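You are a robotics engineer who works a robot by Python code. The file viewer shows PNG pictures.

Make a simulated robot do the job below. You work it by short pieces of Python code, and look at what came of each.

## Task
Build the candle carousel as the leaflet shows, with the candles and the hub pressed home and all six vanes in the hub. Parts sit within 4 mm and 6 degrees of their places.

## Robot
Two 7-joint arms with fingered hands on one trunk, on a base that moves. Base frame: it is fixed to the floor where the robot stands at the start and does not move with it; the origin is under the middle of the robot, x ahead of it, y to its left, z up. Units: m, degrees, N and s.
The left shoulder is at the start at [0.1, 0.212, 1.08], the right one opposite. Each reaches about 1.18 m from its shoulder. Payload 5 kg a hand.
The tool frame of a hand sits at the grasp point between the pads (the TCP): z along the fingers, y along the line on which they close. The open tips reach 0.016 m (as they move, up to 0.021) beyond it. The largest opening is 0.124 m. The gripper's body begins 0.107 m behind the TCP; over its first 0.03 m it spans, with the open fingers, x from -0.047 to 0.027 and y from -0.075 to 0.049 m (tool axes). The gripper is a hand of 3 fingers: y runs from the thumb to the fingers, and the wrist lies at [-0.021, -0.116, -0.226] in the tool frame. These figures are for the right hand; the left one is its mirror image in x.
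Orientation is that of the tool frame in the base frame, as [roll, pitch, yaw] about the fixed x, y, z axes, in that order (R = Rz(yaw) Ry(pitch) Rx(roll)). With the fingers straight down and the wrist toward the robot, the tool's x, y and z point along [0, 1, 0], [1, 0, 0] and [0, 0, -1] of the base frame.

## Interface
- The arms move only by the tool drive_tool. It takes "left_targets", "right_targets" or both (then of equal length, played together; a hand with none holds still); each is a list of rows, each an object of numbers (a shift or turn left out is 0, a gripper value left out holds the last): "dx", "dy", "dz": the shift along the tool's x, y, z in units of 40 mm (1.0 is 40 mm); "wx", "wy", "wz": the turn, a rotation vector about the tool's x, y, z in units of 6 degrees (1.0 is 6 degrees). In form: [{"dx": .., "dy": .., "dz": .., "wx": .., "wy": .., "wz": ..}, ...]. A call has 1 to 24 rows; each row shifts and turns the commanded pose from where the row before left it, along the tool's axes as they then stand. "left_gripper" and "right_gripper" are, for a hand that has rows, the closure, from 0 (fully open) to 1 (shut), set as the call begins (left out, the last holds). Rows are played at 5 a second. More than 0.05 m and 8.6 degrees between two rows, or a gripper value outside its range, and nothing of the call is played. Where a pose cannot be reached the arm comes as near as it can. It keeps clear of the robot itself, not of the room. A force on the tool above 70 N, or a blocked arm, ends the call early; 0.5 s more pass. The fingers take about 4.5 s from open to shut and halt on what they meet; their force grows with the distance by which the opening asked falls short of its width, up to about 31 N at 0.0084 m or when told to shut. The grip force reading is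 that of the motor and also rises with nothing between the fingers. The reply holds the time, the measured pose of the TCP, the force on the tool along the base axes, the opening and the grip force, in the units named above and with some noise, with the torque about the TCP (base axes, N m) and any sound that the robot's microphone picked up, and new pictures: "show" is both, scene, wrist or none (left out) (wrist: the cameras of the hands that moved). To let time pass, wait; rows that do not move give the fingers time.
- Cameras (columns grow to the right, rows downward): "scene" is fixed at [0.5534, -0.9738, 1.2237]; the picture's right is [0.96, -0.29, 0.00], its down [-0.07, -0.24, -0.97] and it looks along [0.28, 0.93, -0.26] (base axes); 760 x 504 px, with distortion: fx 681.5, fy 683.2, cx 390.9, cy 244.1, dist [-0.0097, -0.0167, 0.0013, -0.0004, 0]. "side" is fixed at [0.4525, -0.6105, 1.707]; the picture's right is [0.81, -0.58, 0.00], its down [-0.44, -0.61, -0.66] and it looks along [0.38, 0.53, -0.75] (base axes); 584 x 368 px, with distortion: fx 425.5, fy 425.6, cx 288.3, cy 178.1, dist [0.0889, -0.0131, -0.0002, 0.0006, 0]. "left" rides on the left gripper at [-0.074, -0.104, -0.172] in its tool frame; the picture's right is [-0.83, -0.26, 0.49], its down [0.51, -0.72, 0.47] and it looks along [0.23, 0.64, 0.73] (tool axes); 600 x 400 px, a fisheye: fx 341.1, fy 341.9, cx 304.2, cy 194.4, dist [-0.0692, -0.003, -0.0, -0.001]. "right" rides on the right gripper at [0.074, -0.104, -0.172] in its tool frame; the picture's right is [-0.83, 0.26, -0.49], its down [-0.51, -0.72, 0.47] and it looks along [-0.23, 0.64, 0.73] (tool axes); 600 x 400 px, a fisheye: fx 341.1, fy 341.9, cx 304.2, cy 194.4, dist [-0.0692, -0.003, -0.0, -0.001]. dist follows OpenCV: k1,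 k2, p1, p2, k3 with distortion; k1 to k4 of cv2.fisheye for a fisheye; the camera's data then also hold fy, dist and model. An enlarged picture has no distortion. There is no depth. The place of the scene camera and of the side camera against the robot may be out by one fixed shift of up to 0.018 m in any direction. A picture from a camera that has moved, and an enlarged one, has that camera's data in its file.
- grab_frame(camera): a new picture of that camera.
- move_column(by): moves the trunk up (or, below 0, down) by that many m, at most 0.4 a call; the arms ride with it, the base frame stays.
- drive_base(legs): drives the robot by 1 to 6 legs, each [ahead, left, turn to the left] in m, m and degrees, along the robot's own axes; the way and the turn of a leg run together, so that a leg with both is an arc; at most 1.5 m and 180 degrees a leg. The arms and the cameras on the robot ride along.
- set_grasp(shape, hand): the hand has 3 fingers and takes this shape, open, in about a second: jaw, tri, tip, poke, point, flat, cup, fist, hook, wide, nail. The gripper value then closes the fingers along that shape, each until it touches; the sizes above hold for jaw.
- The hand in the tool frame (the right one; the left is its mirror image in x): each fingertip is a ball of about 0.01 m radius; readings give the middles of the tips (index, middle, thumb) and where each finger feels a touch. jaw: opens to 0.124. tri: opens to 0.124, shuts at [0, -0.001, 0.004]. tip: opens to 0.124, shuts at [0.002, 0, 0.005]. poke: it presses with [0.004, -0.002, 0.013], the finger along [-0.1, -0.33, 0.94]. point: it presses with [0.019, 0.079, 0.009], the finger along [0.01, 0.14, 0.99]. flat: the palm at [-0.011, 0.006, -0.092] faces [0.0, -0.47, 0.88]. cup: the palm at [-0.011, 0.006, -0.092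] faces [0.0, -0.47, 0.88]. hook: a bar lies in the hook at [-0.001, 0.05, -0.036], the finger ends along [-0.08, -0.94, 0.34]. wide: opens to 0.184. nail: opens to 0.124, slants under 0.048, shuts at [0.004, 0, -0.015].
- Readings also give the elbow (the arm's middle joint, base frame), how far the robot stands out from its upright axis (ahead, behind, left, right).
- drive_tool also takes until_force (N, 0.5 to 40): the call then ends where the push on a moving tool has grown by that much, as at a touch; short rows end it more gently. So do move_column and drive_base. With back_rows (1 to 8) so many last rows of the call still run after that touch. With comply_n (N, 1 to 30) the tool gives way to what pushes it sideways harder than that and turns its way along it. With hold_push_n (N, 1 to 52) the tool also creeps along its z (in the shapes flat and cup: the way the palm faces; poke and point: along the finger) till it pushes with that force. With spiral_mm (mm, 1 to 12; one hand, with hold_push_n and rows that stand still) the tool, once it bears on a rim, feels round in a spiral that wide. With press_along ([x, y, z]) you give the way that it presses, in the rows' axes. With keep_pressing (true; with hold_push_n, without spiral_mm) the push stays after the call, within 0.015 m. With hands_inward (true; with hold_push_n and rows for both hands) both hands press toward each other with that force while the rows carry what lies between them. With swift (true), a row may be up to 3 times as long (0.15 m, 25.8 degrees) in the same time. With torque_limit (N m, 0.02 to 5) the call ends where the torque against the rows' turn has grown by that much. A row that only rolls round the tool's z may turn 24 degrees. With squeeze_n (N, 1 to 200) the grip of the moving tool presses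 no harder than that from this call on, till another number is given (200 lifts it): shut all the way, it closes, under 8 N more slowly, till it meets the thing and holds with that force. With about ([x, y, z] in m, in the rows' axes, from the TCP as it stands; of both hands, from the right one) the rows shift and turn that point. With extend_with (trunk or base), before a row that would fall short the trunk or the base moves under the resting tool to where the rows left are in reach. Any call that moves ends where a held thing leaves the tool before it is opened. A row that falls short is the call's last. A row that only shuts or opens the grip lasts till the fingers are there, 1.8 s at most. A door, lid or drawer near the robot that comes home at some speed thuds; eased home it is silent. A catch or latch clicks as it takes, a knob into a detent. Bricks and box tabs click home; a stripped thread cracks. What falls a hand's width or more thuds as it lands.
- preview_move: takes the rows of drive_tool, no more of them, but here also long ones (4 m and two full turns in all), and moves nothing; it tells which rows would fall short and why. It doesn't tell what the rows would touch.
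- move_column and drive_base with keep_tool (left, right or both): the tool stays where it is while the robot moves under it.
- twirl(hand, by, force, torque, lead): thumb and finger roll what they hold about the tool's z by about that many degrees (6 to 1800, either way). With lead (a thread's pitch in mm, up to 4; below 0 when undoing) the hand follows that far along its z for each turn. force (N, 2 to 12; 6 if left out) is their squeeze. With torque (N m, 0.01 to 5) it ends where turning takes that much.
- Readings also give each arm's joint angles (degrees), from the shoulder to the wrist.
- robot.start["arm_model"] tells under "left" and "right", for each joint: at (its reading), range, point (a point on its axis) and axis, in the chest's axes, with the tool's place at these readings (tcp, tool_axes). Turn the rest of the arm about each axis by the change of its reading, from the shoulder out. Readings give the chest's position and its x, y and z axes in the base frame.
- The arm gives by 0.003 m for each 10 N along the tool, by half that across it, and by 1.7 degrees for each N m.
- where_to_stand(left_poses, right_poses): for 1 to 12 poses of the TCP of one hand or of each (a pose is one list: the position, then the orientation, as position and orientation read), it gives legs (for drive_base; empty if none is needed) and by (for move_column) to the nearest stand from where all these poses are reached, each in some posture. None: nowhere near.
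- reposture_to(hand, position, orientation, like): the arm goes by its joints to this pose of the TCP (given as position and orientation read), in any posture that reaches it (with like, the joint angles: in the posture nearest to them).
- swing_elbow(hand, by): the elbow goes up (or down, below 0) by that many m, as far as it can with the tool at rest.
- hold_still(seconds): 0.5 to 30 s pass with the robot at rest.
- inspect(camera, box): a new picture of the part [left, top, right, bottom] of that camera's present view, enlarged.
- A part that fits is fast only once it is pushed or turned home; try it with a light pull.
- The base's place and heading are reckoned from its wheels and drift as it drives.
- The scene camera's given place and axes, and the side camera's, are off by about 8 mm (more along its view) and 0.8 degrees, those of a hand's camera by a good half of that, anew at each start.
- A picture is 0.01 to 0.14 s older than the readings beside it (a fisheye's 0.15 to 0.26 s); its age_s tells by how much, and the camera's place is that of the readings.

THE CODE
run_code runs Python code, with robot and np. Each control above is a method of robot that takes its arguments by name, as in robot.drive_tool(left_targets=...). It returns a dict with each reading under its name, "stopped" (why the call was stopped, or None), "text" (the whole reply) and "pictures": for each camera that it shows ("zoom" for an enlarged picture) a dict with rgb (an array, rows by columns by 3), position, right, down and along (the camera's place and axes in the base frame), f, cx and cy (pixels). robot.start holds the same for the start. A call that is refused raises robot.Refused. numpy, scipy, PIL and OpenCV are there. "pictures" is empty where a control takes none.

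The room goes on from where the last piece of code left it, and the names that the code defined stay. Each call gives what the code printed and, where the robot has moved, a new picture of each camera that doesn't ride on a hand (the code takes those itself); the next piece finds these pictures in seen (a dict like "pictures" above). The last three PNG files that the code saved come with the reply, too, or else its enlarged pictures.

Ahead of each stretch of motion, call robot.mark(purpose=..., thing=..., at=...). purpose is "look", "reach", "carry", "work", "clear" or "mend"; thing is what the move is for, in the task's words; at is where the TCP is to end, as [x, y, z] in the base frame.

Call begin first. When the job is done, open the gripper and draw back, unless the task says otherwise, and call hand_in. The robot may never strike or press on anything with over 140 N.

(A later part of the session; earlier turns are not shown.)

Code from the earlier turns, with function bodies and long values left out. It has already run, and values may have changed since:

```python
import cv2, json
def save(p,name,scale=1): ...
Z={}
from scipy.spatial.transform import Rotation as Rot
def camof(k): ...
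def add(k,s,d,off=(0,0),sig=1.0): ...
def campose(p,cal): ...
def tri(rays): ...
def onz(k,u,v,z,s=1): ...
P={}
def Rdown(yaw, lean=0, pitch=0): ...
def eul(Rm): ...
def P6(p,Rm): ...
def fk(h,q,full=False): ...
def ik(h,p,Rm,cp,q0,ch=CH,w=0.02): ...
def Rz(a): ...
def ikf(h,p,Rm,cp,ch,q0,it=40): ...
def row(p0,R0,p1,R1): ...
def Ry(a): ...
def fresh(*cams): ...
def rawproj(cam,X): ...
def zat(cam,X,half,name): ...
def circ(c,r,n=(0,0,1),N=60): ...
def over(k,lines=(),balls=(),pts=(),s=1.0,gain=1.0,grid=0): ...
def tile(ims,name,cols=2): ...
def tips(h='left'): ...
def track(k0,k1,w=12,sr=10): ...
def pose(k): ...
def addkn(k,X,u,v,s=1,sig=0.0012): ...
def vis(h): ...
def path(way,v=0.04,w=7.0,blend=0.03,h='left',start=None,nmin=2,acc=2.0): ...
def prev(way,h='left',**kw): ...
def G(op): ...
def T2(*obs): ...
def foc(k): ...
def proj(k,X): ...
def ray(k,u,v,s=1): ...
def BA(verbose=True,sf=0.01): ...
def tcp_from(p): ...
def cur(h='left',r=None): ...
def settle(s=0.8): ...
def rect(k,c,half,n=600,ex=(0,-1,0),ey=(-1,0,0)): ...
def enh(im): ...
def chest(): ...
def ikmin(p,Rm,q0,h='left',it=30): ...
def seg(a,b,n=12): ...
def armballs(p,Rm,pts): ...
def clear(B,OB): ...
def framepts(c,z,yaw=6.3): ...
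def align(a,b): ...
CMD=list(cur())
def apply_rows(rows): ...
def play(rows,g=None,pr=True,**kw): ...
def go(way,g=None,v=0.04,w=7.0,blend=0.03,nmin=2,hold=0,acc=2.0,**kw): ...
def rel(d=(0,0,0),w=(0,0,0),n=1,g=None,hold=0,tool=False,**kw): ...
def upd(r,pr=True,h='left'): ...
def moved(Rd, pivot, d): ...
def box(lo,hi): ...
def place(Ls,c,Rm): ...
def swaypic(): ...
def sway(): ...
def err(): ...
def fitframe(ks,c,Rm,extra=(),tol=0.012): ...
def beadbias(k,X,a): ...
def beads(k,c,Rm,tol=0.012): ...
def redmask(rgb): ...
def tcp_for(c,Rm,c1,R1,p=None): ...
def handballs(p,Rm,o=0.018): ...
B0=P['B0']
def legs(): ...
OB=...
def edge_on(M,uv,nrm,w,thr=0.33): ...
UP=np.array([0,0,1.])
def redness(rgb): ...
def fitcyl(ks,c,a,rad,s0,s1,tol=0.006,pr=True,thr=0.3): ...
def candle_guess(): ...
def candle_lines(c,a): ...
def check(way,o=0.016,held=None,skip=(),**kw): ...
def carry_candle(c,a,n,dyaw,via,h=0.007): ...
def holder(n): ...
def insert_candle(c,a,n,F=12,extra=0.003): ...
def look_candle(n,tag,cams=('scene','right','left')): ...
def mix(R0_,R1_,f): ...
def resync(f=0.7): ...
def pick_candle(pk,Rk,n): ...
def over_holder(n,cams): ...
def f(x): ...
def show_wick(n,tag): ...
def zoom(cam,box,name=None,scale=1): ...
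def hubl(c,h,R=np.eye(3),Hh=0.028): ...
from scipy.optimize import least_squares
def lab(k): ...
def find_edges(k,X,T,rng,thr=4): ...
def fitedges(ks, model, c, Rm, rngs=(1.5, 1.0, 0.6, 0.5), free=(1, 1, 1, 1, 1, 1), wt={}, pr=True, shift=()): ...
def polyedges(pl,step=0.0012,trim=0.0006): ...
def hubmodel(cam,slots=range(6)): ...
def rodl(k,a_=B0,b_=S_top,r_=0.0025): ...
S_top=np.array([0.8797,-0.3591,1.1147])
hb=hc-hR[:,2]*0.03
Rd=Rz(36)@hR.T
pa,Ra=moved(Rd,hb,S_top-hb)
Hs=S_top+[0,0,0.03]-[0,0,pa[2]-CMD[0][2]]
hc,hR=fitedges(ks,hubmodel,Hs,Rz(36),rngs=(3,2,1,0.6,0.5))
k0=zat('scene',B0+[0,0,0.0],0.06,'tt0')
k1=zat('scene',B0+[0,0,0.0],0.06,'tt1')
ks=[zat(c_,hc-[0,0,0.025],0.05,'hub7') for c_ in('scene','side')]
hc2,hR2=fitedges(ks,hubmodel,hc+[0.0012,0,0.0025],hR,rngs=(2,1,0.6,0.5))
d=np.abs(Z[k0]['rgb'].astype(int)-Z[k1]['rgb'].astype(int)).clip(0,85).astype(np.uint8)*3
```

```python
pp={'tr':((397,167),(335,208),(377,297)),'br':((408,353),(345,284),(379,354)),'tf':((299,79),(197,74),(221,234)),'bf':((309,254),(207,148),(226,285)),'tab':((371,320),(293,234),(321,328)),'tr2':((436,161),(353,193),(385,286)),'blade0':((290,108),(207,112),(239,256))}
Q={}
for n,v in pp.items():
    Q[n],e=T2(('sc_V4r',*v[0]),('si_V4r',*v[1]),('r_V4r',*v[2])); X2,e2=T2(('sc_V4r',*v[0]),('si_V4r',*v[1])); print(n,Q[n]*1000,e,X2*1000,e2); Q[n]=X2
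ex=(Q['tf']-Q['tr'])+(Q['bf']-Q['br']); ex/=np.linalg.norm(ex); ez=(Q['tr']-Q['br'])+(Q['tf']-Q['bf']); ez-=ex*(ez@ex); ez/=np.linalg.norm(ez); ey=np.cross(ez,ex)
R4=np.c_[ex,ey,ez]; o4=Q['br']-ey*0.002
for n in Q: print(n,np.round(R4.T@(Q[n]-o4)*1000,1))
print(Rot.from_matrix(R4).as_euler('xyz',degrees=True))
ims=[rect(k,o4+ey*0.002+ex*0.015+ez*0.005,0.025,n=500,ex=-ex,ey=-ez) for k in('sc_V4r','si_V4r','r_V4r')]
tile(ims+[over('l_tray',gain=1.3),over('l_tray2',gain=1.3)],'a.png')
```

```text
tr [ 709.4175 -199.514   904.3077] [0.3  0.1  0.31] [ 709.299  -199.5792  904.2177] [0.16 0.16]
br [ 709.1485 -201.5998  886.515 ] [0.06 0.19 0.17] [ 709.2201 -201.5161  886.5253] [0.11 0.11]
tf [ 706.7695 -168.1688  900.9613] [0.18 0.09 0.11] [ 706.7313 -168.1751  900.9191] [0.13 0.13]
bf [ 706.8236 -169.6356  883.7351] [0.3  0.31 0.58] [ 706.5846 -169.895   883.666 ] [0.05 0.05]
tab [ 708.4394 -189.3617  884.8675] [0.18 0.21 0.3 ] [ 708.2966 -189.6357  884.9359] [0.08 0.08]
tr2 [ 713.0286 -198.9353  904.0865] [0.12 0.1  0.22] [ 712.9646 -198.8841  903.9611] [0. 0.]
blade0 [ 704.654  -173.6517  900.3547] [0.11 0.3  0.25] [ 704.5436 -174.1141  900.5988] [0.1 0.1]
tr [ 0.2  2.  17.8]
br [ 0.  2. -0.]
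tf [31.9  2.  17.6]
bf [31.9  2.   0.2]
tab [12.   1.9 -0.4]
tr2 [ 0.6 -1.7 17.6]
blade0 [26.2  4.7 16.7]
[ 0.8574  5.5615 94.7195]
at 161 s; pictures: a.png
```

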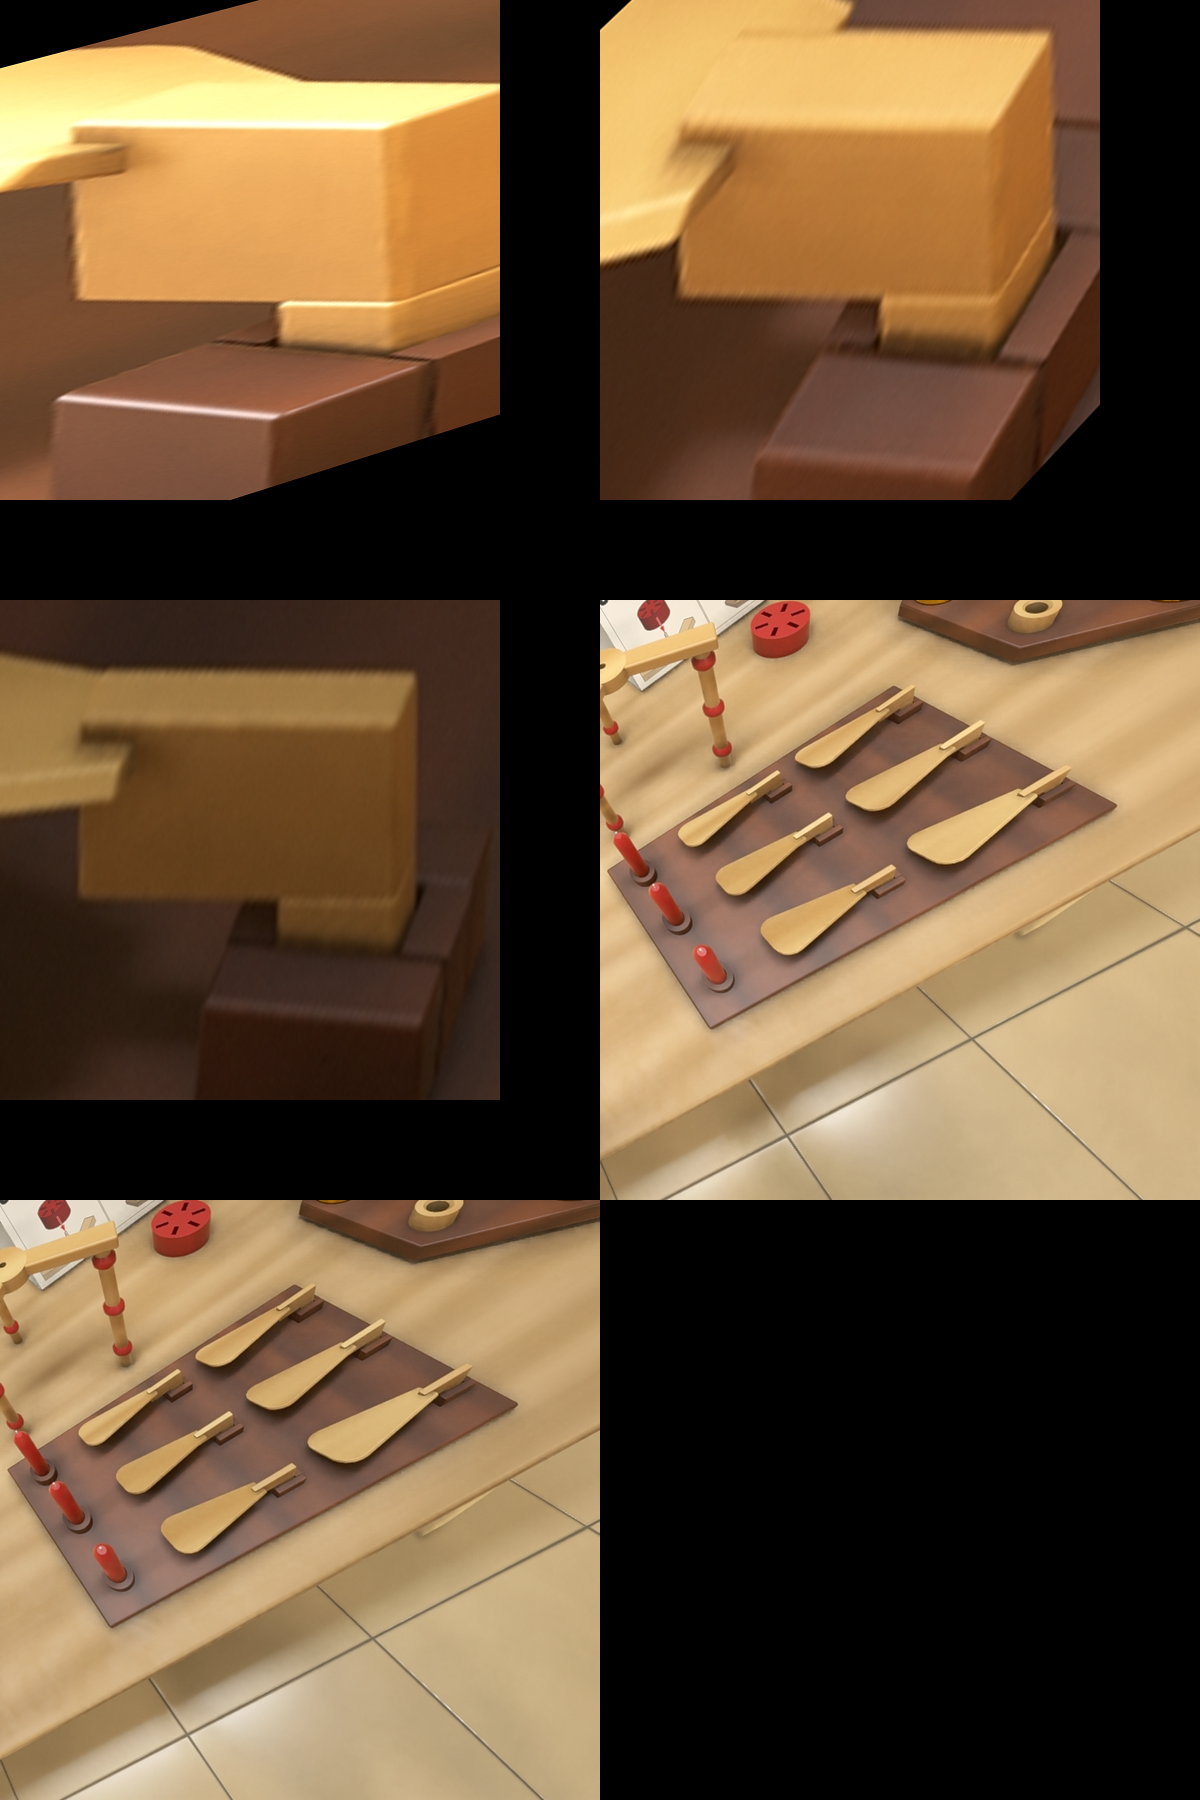

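```python
Rx=lambda a:Rot.from_euler('x',a,degrees=True).as_matrix(); Ry=lambda a:Rot.from_euler('y',a,degrees=True).as_matrix()
ims=[]
for k in('si_V4','r_V4','l_tray2'):
    B=R4@Rx(30); im=rect(k,o4+R4@[0.065,0,0.013]+B[:,2]*0.0012,0.045,n=900,ex=B[:,0],ey=-B[:,1])[200:700].copy()
    for x in range(0,900,100): cv2.line(im,(x,0),(x,500),(0,255,255),1); cv2.putText(im,str(20+x//10),(x+2,12),0,0.4,(0,255,255))
    for y in range(50,500,100): cv2.line(im,(0,y),(900,y),(0,255,255),1); cv2.putText(im,str((250-y)//10),(2,y-2),0,0.4,(0,255,255))
    ims.append(im)
tile(ims,'a.png')
```

```text
at 161 s; pictures: a.png
```

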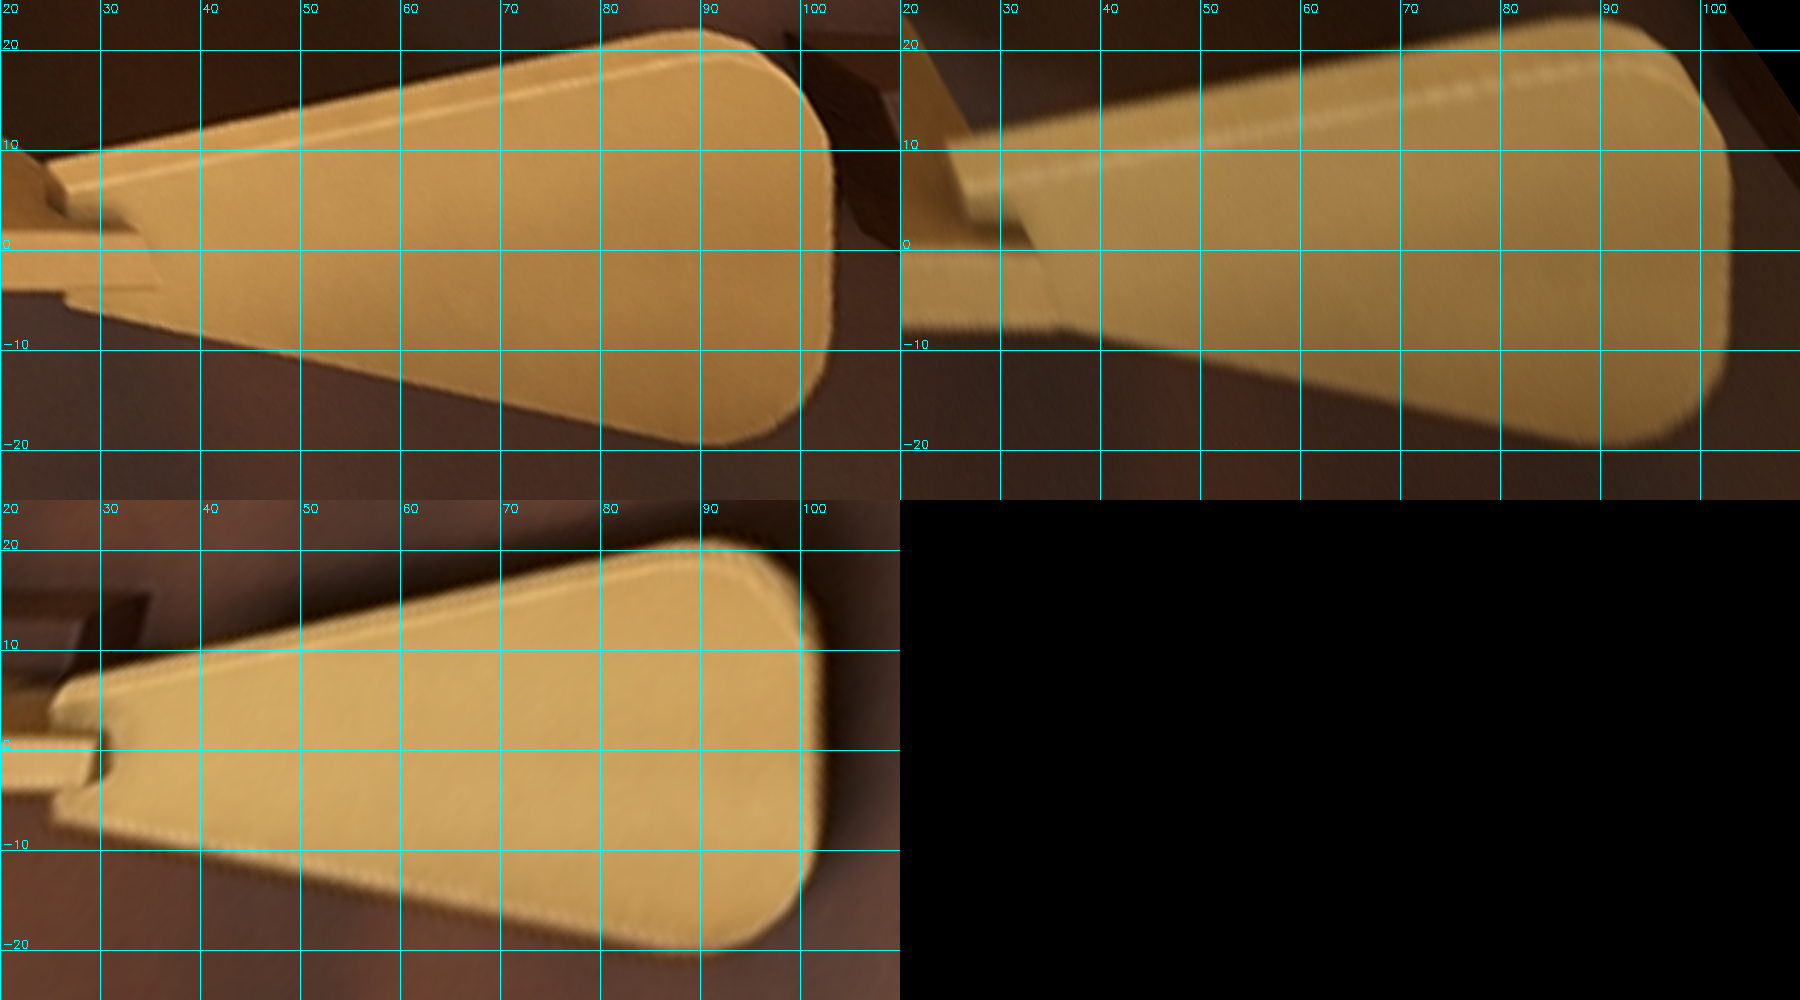

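```python
VP=dict(L=32,Hh=18,t=4,tl=12,td=16,bz=13,bt=2.5,ba=30,x0=26,w0=6,x1=88,w1=19.2,dx=0)
def prism(poly,e1,e2,e3,o,h0,h1):
    poly=np.array(poly,float); n=len(poly); V=np.array([o+e1*a_+e2*b_+e3*h for h in(h0,h1) for a_,b_ in poly])/1000
    F=[list(range(n)),list(range(n,2*n))]+[[i,(i+1)%n,n+(i+1)%n,n+i] for i in range(n)]; ce=V.mean(0); N=[];D=[];E={}
    for j,f in enumerate(F):
        nn=np.cross(V[f[1]]-V[f[0]],V[f[-1]]-V[f[0]]); nn/=np.linalg.norm(nn); nn*=np.sign(nn@(V[f[0]]-ce)); N.append(nn);D.append(nn@V[f[0]])
        for a_,b_ in zip(f,f[1:]+f[:1]): E.setdefault((min(a_,b_),max(a_,b_)),[]).append(j)
    return dict(V=V,N=np.array(N),D=np.array(D),E=E)
def vbodies(v=None,td=None):
    v=v or VP; I=np.eye(3); B=Rx(v['ba']); td=td or v['td']; dw=v['w1']-19.2; dx=v['dx']
    h=[(v['x0'],v['w0']),(88+dx,v['w1']),(92+dx,19.5+dw),(96+dx,18.4+dw),(99.5+dx,15.6+dw),(102+dx,11),(102.7+dx,6)]
    tab=v.get('tab') or [(0,0),(v['tl'],0),(v['tl'],-td),(0,-td)]
    return [prism([(0,0),(v['L'],0),(v['L'],v['Hh']),(0,v['Hh'])],I[0],I[2],I[1],np.zeros(3),-v['t']/2,v['t']/2),prism(tab,I[0],I[2],I[1],np.zeros(3),-v['t']/2,v['t']/2),
            prism(h+[(a_,-b_) for a_,b_ in h[::-1]],B[:,0],B[:,1],B[:,2],np.array([0,0,v['bz']]),-v['bt']/2,v['bt']/2)]
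def hits(b,cam,X,m=0.0002):
    d=X-cam; den=d@b['N'].T; num=(b['D']+m-b['N']@cam)[None]; t=num/np.where(abs(den)<1e-12,1e-12,den)
    t0=np.where(den<0,t,-9e9).max(1); t1=np.where(den>0,t,9e9).min(1); return t0<t1,t0
def sil(bodies,cam,step=0.001):
    XX=[];TT=[]
    for i,b in enumerate(bodies):
        fr=b['N']@cam>b['D']; X=[];T=[]
        for (a_,b_),(f1,f2) in b['E'].items():
            if fr[f1]!=fr[f2] and np.linalg.norm(b['V'][a_]-b['V'][b_])>0.0011: x,t=polyedges([b['V'][a_],b['V'][b_]],step*(1.5 if i==2 else 0.6),0.0005); X+=x;T+=t
        X=np.array(X);T=np.array(T); ok=np.ones(len(X),bool)
        for j,b2 in enumerate(bodies):
            if j!=i: ok&=~hits(b2,cam,X)[0]
        XX.append(X[ok]);TT.append(T[ok])
    return np.concatenate(XX),np.concatenate(TT)
VB=vbodies()
def vmodel(zmin=-1):
    def m(cam):
        X,T=sil(VB,cam); ok=X[:,2]>zmin; return X[ok],T[ok]
    return m
def dots(k,items,s=1,gain=1.3,**kw):
    im=over(k,s=s,gain=gain,**kw)
    for model,c,Rm in items:
        X,_=model(Rm.T@(pose(k)[0]-c))
        for u,v in (proj(k,c+X@Rm.T)+.5)*s-.5:
            if abs(u)<5000 and abs(v)<5000: cv2.circle(im,(int(u*16),int(v*16)),12,(0,255,255),-1,cv2.LINE_AA,4)
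    return im
V={}
mt=vmodel(-0.004)
for i in range(1,7):
    c0=o4+P[f'V{i}a']-P['V4a']; ks=[f'{p}_V{i}{s}' for p in('sc','si','r') for s in('','r') if f'{p}_V{i}{s}' in Z]
    V[i]=fitedges(ks,mt,c0,R4,rngs=(2.5,2,1.5,1,0.6,0.5),shift=[k for k in ks if k[0]=='r'])
tile([dots(k,[(mt,*V[6])]) for k in['sc_V6','sc_V6r','si_V6','si_V6r','r_V6','r_V6r']],'a.png')
```

```text
fit [700.14 -76.66 886.67] rpy [ 1.4   5.33 94.33] {'sc_V1': (144, 211, 0.1), 'sc_V1r': (101, 168, 0.143), 'si_V1': (161, 236, 0.103), 'si_V1r': (99, 161, 0.126), 'r_V1': (174, 248, 0.076), 'r_V1r': (117, 189, 0.048)} {'r_V1': array([-0.2, -0. , -0.1]), 'r_V1r': array([-0.2, -0.1, -0.2])}
fit [756.05 -71.69 885.88] rpy [ 1.97  4.99 94.33] {'sc_V2': (150, 217, 0.103), 'sc_V2r': (107, 183, 0.12), 'si_V2': (161, 236, 0.099), 'si_V2r': (88, 163, 0.142), 'r_V2': (176, 253, 0.107), 'r_V2r': (119, 200, 0.133)} {'r_V2': array([-0. , -0.2, -0.1]), 'r_V2r': array([-0.1, -0.1, -0.1])}
fit [811.87 -66.78 885.78] rpy [ 2.27  5.07 94.1 ] {'sc_V3': (120, 225, 0.182), 'sc_V3r': (90, 174, 0.176), 'si_V3': (145, 231, 0.117), 'si_V3r': (97, 162, 0.135), 'r_V3': (152, 206, 0.075), 'r_V3r': (110, 169, 0.094)} {'r_V3': array([ 0. , -0.6, -0.4]), 'r_V3r': array([ 0. , -0.7, -0.4])}
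fit [ 710.62 -201.41  886.82] rpy [ 1.33  5.41 94.29] {'sc_V4': (152, 224, 0.091), 'sc_V4r': (94, 176, 0.165), 'si_V4': (168, 234, 0.159), 'si_V4r': (92, 152, 0.181), 'r_V4': (144, 251, 0.076), 'r_V4r': (123, 203, 0.059)} {'r_V4': array([-0.2,  0.1, -0.1]), 'r_V4r': array([-0.2,  0.1, -0.1])}
fit [ 766.56 -196.3   885.89] rpy [ 1.88  5.09 94.31] {'sc_V5': (141, 238, 0.159), 'sc_V5r': (109, 188, 0.123), 'si_V5': (164, 234, 0.088), 'si_V5r': (86, 152, 0.114), 'r_V5': (169, 253, 0.052), 'r_V5r': (144, 212, 0.082)} {'r_V5': array([-0., -0., -0.]), 'r_V5r': array([-0., -0., -0.])}
fit [ 822.3  -191.68  886.05] rpy [ 2.06  5.14 94.09] {'sc_V6': (152, 238, 0.108), 'sc_V6r': (112, 194, 0.129), 'si_V6': (159, 233, 0.107), 'si_V6r': (85, 156, 0.155), 'r_V6': (153, 237, 0.12), 'r_V6r': (132, 199, 0.112)} {'r_V6': array([-0.2, -0.1, -0.2]), 'r_V6r': array([-0.2, -0. , -0.1])}
at 161 s; pictures: a.png
```

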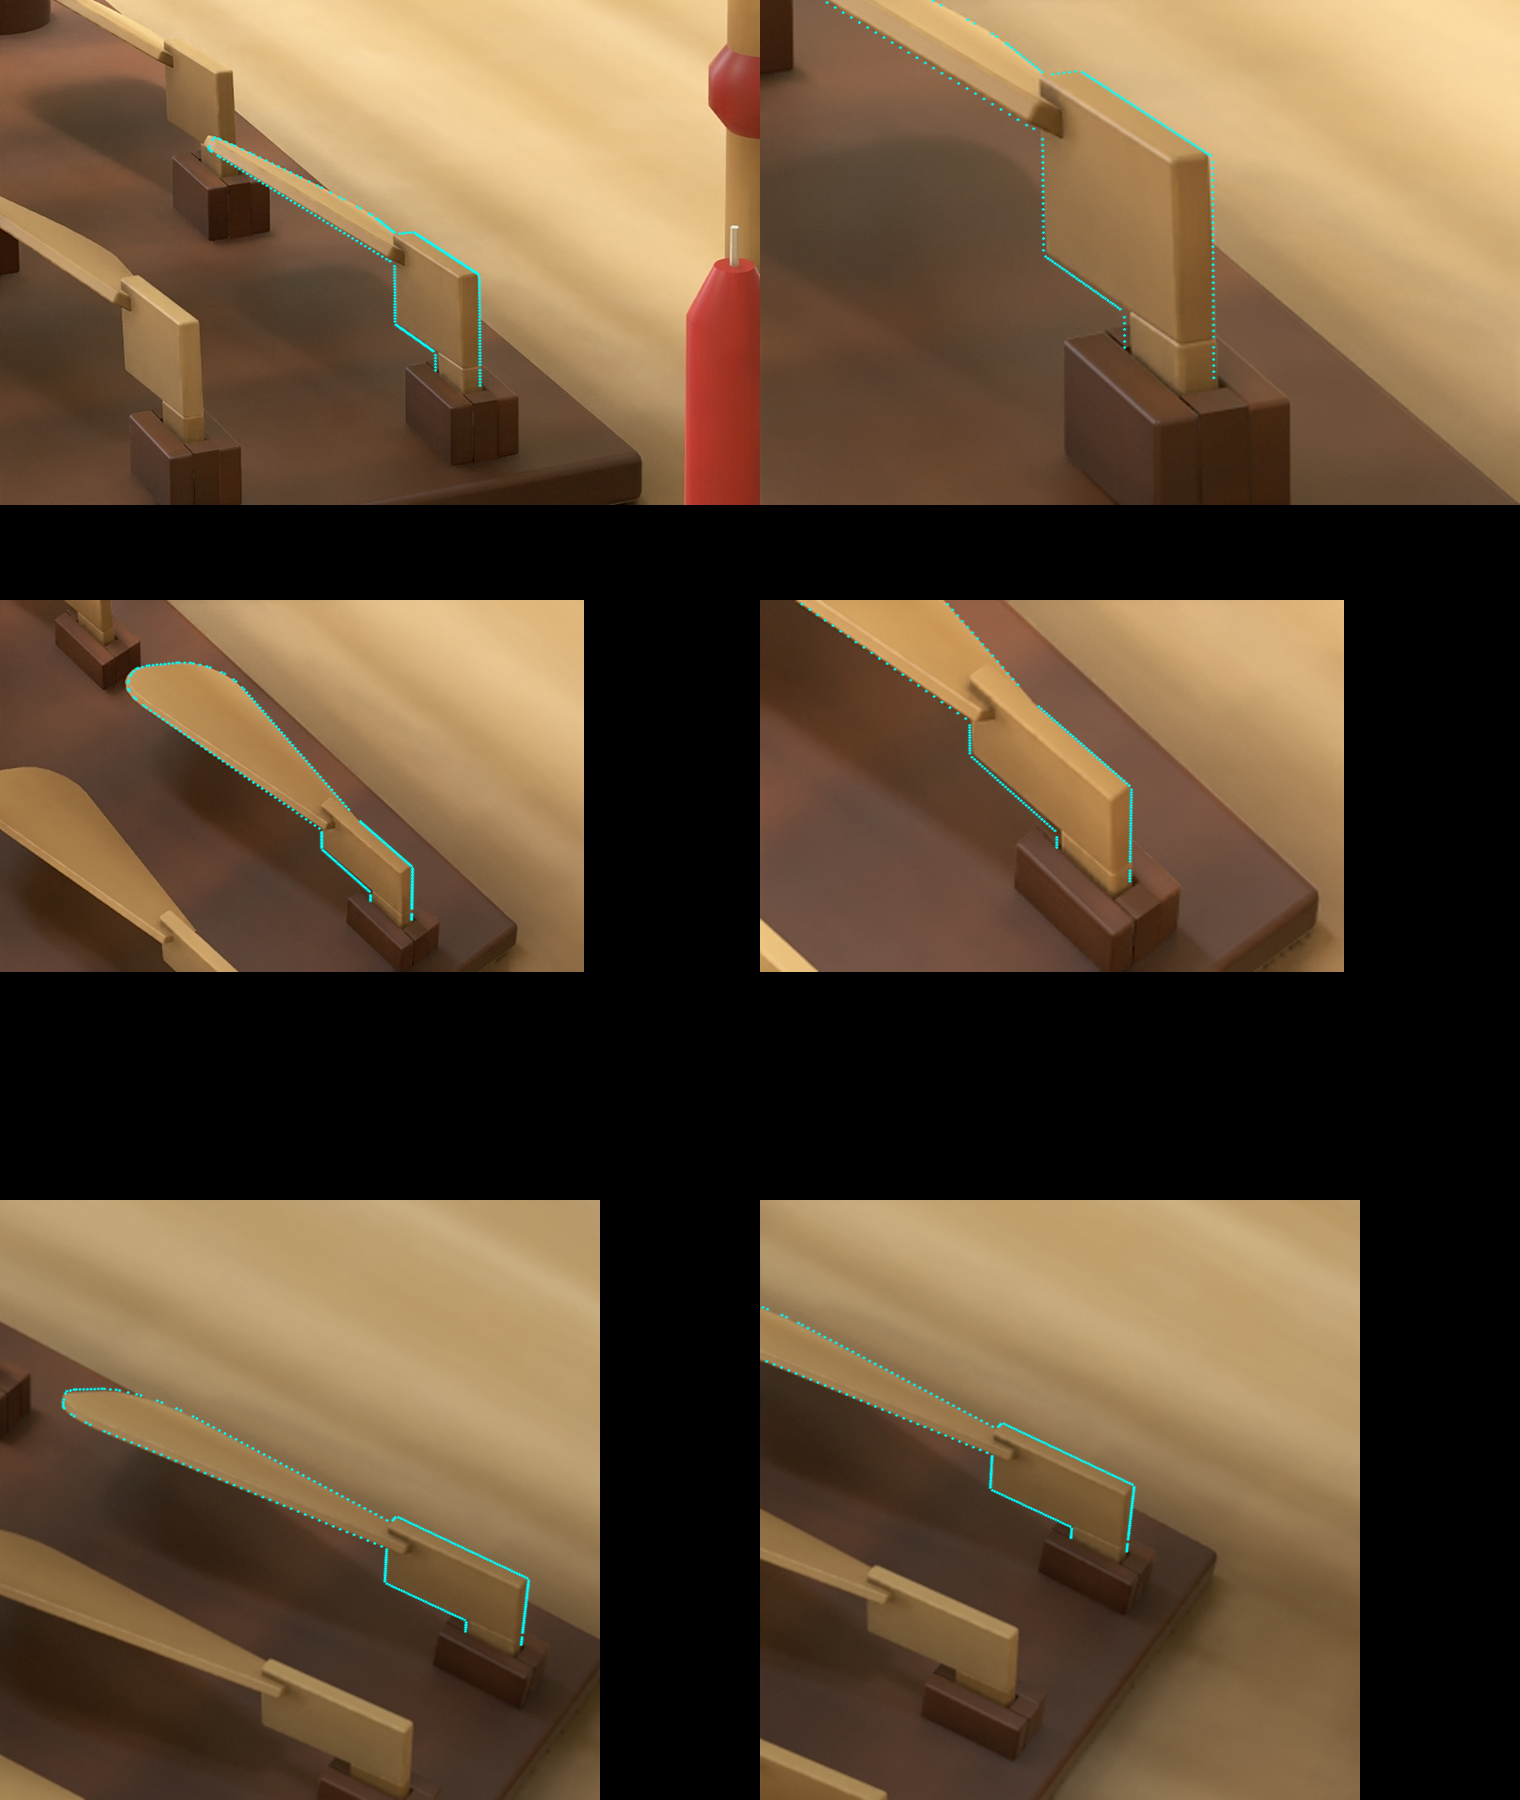

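```python
def bary(bodies,X,T):
    Vs=np.concatenate([b['V'] for b in bodies]); ed=[];o=0
    for b in bodies: ed+=[(a_+o,b_+o) for a_,b_ in b['E']]; o+=len(b['V'])
    ed=np.array(ed); A=Vs[ed[:,0]]; D=Vs[ed[:,1]]-A
    f=np.clip(((X[:,None]-A)*D).sum(-1)/(D*D).sum(-1),0,1); d=np.linalg.norm(A+f[...,None]*D-X[:,None],axis=-1); j=d.argmin(1)
    return ed[j,0],ed[j,1],f[np.arange(len(X)),j]
names=['L','Hh','t','tl','bz','bt','ba','w0','w1','dx']
for it,rng in enumerate((1.0,0.8,0.6,0.5,0.4)):
    D=[]
    for i in range(1,7):
        c_,R_=V[i]
        for k in [f'{p}_V{i}{s}' for p in('sc','si','r') for s in('','r')]:
            X,T=mt(R_.T@(pose(k)[0]-c_)); ok,q,n,ppm=find_edges(k,c_+X@R_.T,T@R_.T,rng,thr=3); D.append((i,k,bary(VB,X[ok],T[ok]),q[ok],n[ok],ppm))
    def un(x):
        v=dict(VP); v.update({n:VP[n]+x[j] for j,n in enumerate(names)}); y=x[len(names):-3].reshape(6,6)
        return v,{i:(V[i][0]+y[i-1,:3]/1000,Rot.from_rotvec(np.radians(y[i-1,3:])).as_matrix()@V[i][1]) for i in range(1,7)},x[-3:]/1000
    def f(x):
        v,W,s=un(x); Vs=np.concatenate([b['V'] for b in vbodies(v)]); E=[]
        for i,k,(a_,b_,fr),q,n,ppm in D:
            X=Vs[a_]*(1-fr[:,None])+Vs[b_]*fr[:,None]; E.append(((proj(k,W[i][0]+s*(k[0]=='r')+X@W[i][1].T)-q)*n).sum(1)/ppm*(0.5 if k[0]=='r' else 1))
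        return np.concatenate(E+[x*0.02])
    o=least_squares(f,np.zeros(len(names)+39),loss='cauchy',f_scale=0.15,max_nfev=8); VP,V,s=un(o.x); VB=vbodies()
    print({n:round(VP[n],2) for n in names},np.median(abs(o.fun)).round(3),s*1000)
for i in V: print(i,V[i][0]*1000,Rot.from_matrix(V[i][1]).as_euler('xyz',degrees=True))
tile([dots(k,[(mt,*V[6])]) for k in['sc_V6','sc_V6r','si_V6','si_V6r']],'a.png')
```

```text
{'L': np.float64(31.83), 'Hh': np.float64(17.91), 't': np.float64(3.74), 'tl': np.float64(11.7), 'bz': np.float64(13.28), 'bt': np.float64(2.35), 'ba': np.float64(31.73), 'w0': np.float64(5.91), 'w1': np.float64(19.62), 'dx': np.float64(-0.42)} 0.048 [ 0.8235  0.3283 -1.2339]
{'L': np.float64(31.81), 'Hh': np.float64(17.91), 't': np.float64(3.73), 'tl': np.float64(11.66), 'bz': np.float64(13.3), 'bt': np.float64(2.33), 'ba': np.float64(31.85), 'w0': np.float64(5.93), 'w1': np.float64(19.66), 'dx': np.float64(-0.46)} 0.043 [ 0.7466  0.2657 -1.1054]
{'L': np.float64(31.8), 'Hh': np.float64(17.9), 't': np.float64(3.74), 'tl': np.float64(11.65), 'bz': np.float64(13.29), 'bt': np.float64(2.31), 'ba': np.float64(31.85), 'w0': np.float64(5.94), 'w1': np.float64(19.67), 'dx': np.float64(-0.45)} 0.042 [ 0.639   0.2289 -0.9511]
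{'L': np.float64(31.81), 'Hh': np.float64(17.9), 't': np.float64(3.74), 'tl': np.float64(11.64), 'bz': np.float64(13.3), 'bt': np.float64(2.31), 'ba': np.float64(31.86), 'w0': np.float64(5.94), 'w1': np.float64(19.67), 'dx': np.float64(-0.43)} 0.037 [ 0.54    0.1925 -0.8138]
{'L': np.float64(31.81), 'Hh': np.float64(17.89), 't': np.float64(3.74), 'tl': np.float64(11.63), 'bz': np.float64(13.3), 'bt': np.float64(2.32), 'ba': np.float64(31.85), 'w0': np.float64(5.93), 'w1': np.float64(19.65), 'dx': np.float64(-0.43)} 0.039 [ 0.4343  0.1563 -0.658 ]
1 [700.815  -75.6132 885.757 ] [ 0.309   4.9007 94.8575]
2 [756.6182 -71.1044 885.9568] [ 0.3791  4.9803 94.7546]
3 [812.4598 -66.3033 885.9708] [ 0.3859  5.1181 94.57  ]
4 [ 711.1548 -200.7812  886.0948] [ 0.3384  5.0122 94.7798]
5 [ 767.0084 -196.0316  886.1583] [ 0.3568  5.049  94.7155]
6 [ 822.8924 -191.2722  886.1993] [ 0.3407  5.0807 94.6381]
at 161 s; pictures: a.png
```

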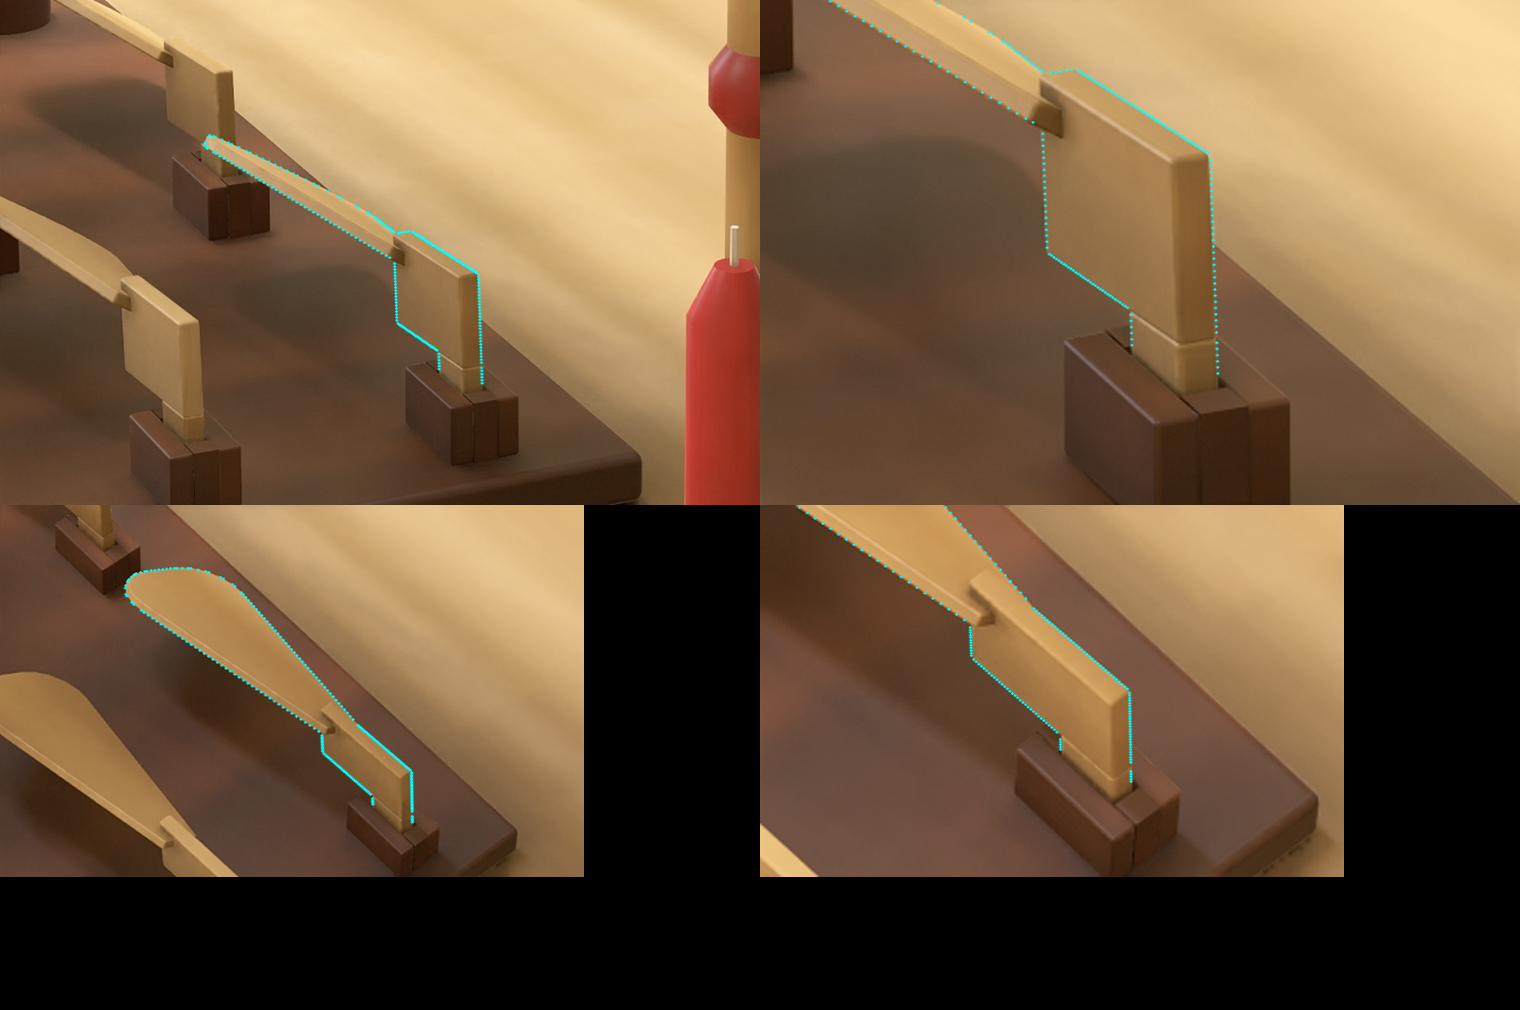

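```python
rel([0,0,-0.003],n=2,pr=True)
robot.mark(purpose='clear',thing='hub',at=[0.86,-0.31,1.19])
rel(g=G(0.068),pr=False)
p0,R0=CMD
go([(p0+[0,0,0.05],R0),(np.array([0.86,-0.31,1.19]),Rdown(-42))],v=0.03,blend=0.015,g=G(0.1))
r=robot.set_grasp(shape='tip',hand='left'); upd(r)
settle(0.6); err()
def hub_now(tag='h',c0=None,R0=None,cams=('scene','side')):
    global hc,hR
    ks=[zat(c_,hc-[0,0,0.012],0.036,tag) for c_ in cams]
    hc,hR=fitedges(ks,hubmodel,hc if c0 is None else c0,hR if R0 is None else R0,rngs=(2.5,2,1,0.6,0.5)); return ks
ks=hub_now(c0=hc2-[0,0,0.002])
tile([dots(k,[(hubmodel,hc,hR)]) for k in ks],'a.png')
```

```text
t 161.6 stopped: None pos [0.8809, -0.3598, 1.1214] ori [178.8, 0.7, 34.9] F [-0.3, -1.0, 0.7] M [-0.05, -0.06, 0.01] gap 0.0464 grip 15.5 tips [[-0.0115, 0.0313, 0.0052], [0.0122, 0.031, 0.0035], [0.0, -0.0355, 0.0037]]
   > left_touch: [[-0.0096, 0.0246, 0.0045], [0.0105, 0.024, 0.0038], [-0.0009, -0.0287, 0.0027]]
t 164.8 stopped: None pos [0.8607, -0.3113, 1.1903] ori [-180.0, -0.2, 47.9] F [-0.2, 0.3, -0.5] M [0.02, 0.0, 0.02] gap 0.101 grip 0.0 tips [[-0.0121, 0.0591, 0.0048], [0.012, 0.0586, 0.0051], [0.0001, -0.0613, 0.004]]
t 165.7 stopped: None pos [0.8604, -0.3113, 1.1904] ori [-179.9, -0.3, 47.9] F [-0.7, 0.1, 0.2] M [0.0, 0.03, -0.01] gap 0.1193 grip 0.1 tips [[-0.0005, 0.0711, 0.0026], [0.0127, -0.0046, -0.0513], [0.0001, -0.0719, 0.002]]
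cam-tcp [ 0.8614 -0.3114  1.1898] off aim mm [ 1.4 -1.4 -0.2] deg [ 0.14 -0.15 -0.12] | reading off aim [ 0.4 -1.3  0.4] | idle hand seen [-0.14 -0.08] [0.5317, -0.4208, 1.1666]
fit [ 878.29 -359.7  1132.96] rpy [-0.23 -0.12 36.57] {'sc_h': (208, 226, 0.043), 'si_h': (299, 393, 0.125)} {}
at 166 s; pictures: scene, side, a.png
```

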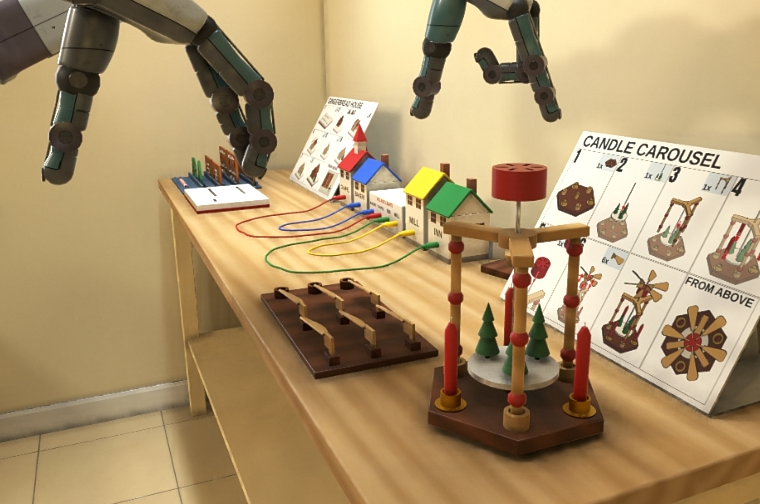

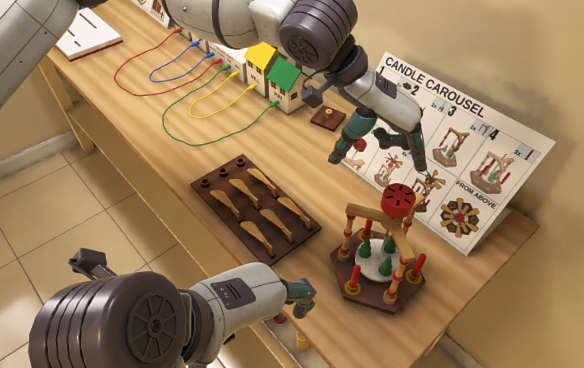

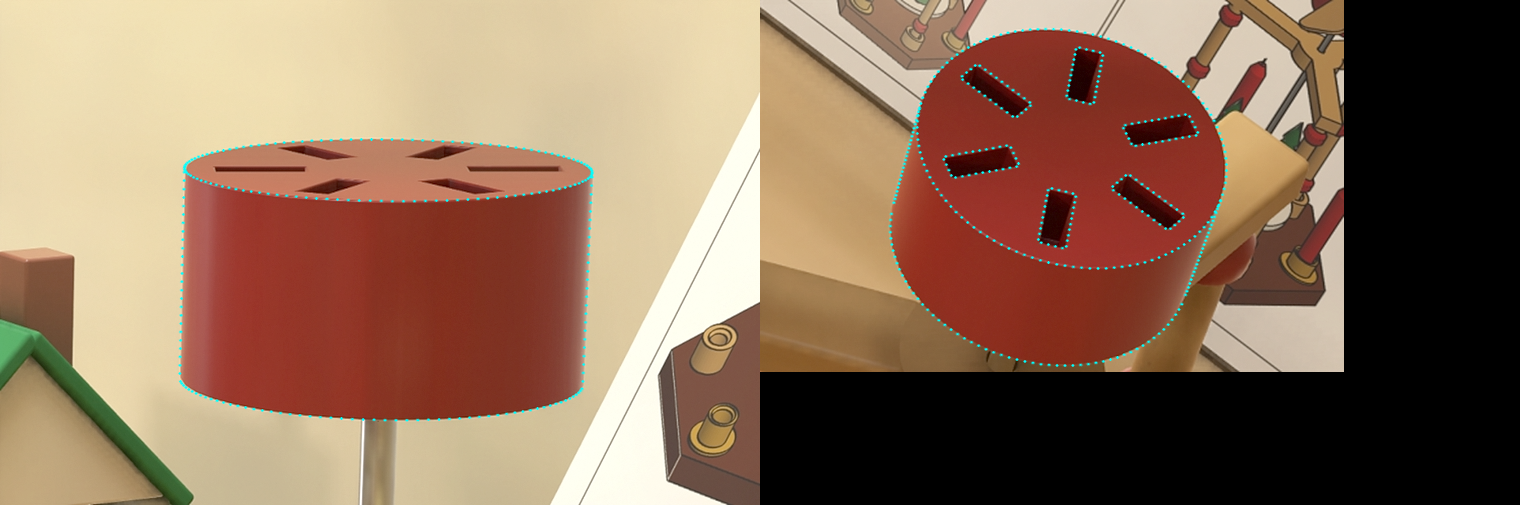

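```python
k='si_h'
for nm,pl,ax in(('side-',[[0.012,-0.0025,0],[0.023,-0.0025,0]],1),('side+',[[0.012,0.0025,0],[0.023,0.0025,0]],1),('in',[[0.011,-0.002,0],[0.011,0.002,0]],0),('out',[[0.024,-0.002,0],[0.024,0.002,0]],0)):
    out=[]
    for i in range(6):
        X,T=map(np.array,polyedges(pl,0.0006)); M=hR@Rz(60*i); ok,q,n,ppm=find_edges(k,hc+X@M.T,T@M.T,0.6)
        W=[]
        for u,v in q[ok]:
            c_,d=ray(k,u,v); x=c_+d*((hc-c_)@M[:,2])/(d@M[:,2]); W.append((M.T@(x-hc))[ax])
        out.append(np.median(W)*1000)
    print(nm,np.round(out,2))
OB['hub']=np.concatenate([circ(hc,0.028,UP),circ(hc-[0,0,0.03],0.028,UP),circ(hc,0.014,UP)])
RVT=np.diag([1.,-1,-1]); PIN=np.array([0.016,0,0.012])
def pinch_pt(i): return V[i][0]+V[i][1]@PIN
Rp=Rdown(4.7); g6=pinch_pt(6)+[0,0,0.0045]
way=[(np.array([0.825,-0.19,1.15]),Rdown(-15)),(g6+[0,0.003,0.11],Rp),(g6+[0,0,0.025],Rp)]
check(way,o=0.06); prev(way)
robot.mark(purpose='reach',thing='vane',at=[float(x) for x in g6])
go(way,g=G(0.016),v=0.03,w=5,acc=3)
settle(0.8); err()
ks=[zat(c_,g6+[0,0,0.015],0.05,'v1') for c_ in('scene','side','right','left')]
tile([dots(k,[(mt,*V[6])],balls=[(t,0.009) for t in tips()]) for k in ks],'a.png')
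```

```text
side- [-2.23 -2.06 -2.18 -2.33 -2.46 -2.3 ]
side+ [2.43 2.48 2.49 2.36 2.14 2.36]
in [11.15 11.21 11.36 11.37 11.11 11.05]
out [23.79 23.92 24.01 24.06 23.83 23.67]
clear {'frame': (81, 'cam'), 'rod': (58, 'fing'), 'leaflet': (158, 'fing'), 'candles': (98, 'fing'), 'rhand': (146, 'cam'), 'hub': (32, 'fing')} joint margin 10 elbow end [0.61 0.23 1.34]
12 every row is in reach
left fingertips at the last pose, as now bent (base frame): [[0.89, -0.167, 0.924], [0.814, -0.16, 0.979], [0.748, -0.178, 0.925]]
t 169.3 stopped: None pos [0.8238, -0.1725, 0.9256] ori [-179.9, -0.2, 94.5] F [-0.1, -0.7, 0.1] M [0.01, -0.02, -0.04] gap 0.0162 grip 0.0 tips [[-0.0029, 0.0181, 0.0054], [0.013, -0.0034, -0.0568], [-0.0002, -0.0192, 0.0031]]
cam-tcp [ 0.8249 -0.1719  0.9264] off aim mm [3.4 2.4 0.2] deg [ 0.25  0.1  -0.25] | reading off aim [ 2.2  1.8 -0.6] | idle hand seen [-0.09 -0.  ] [0.5318, -0.4209, 1.1665]
at 169 s; pictures: scene, side, a.png
```

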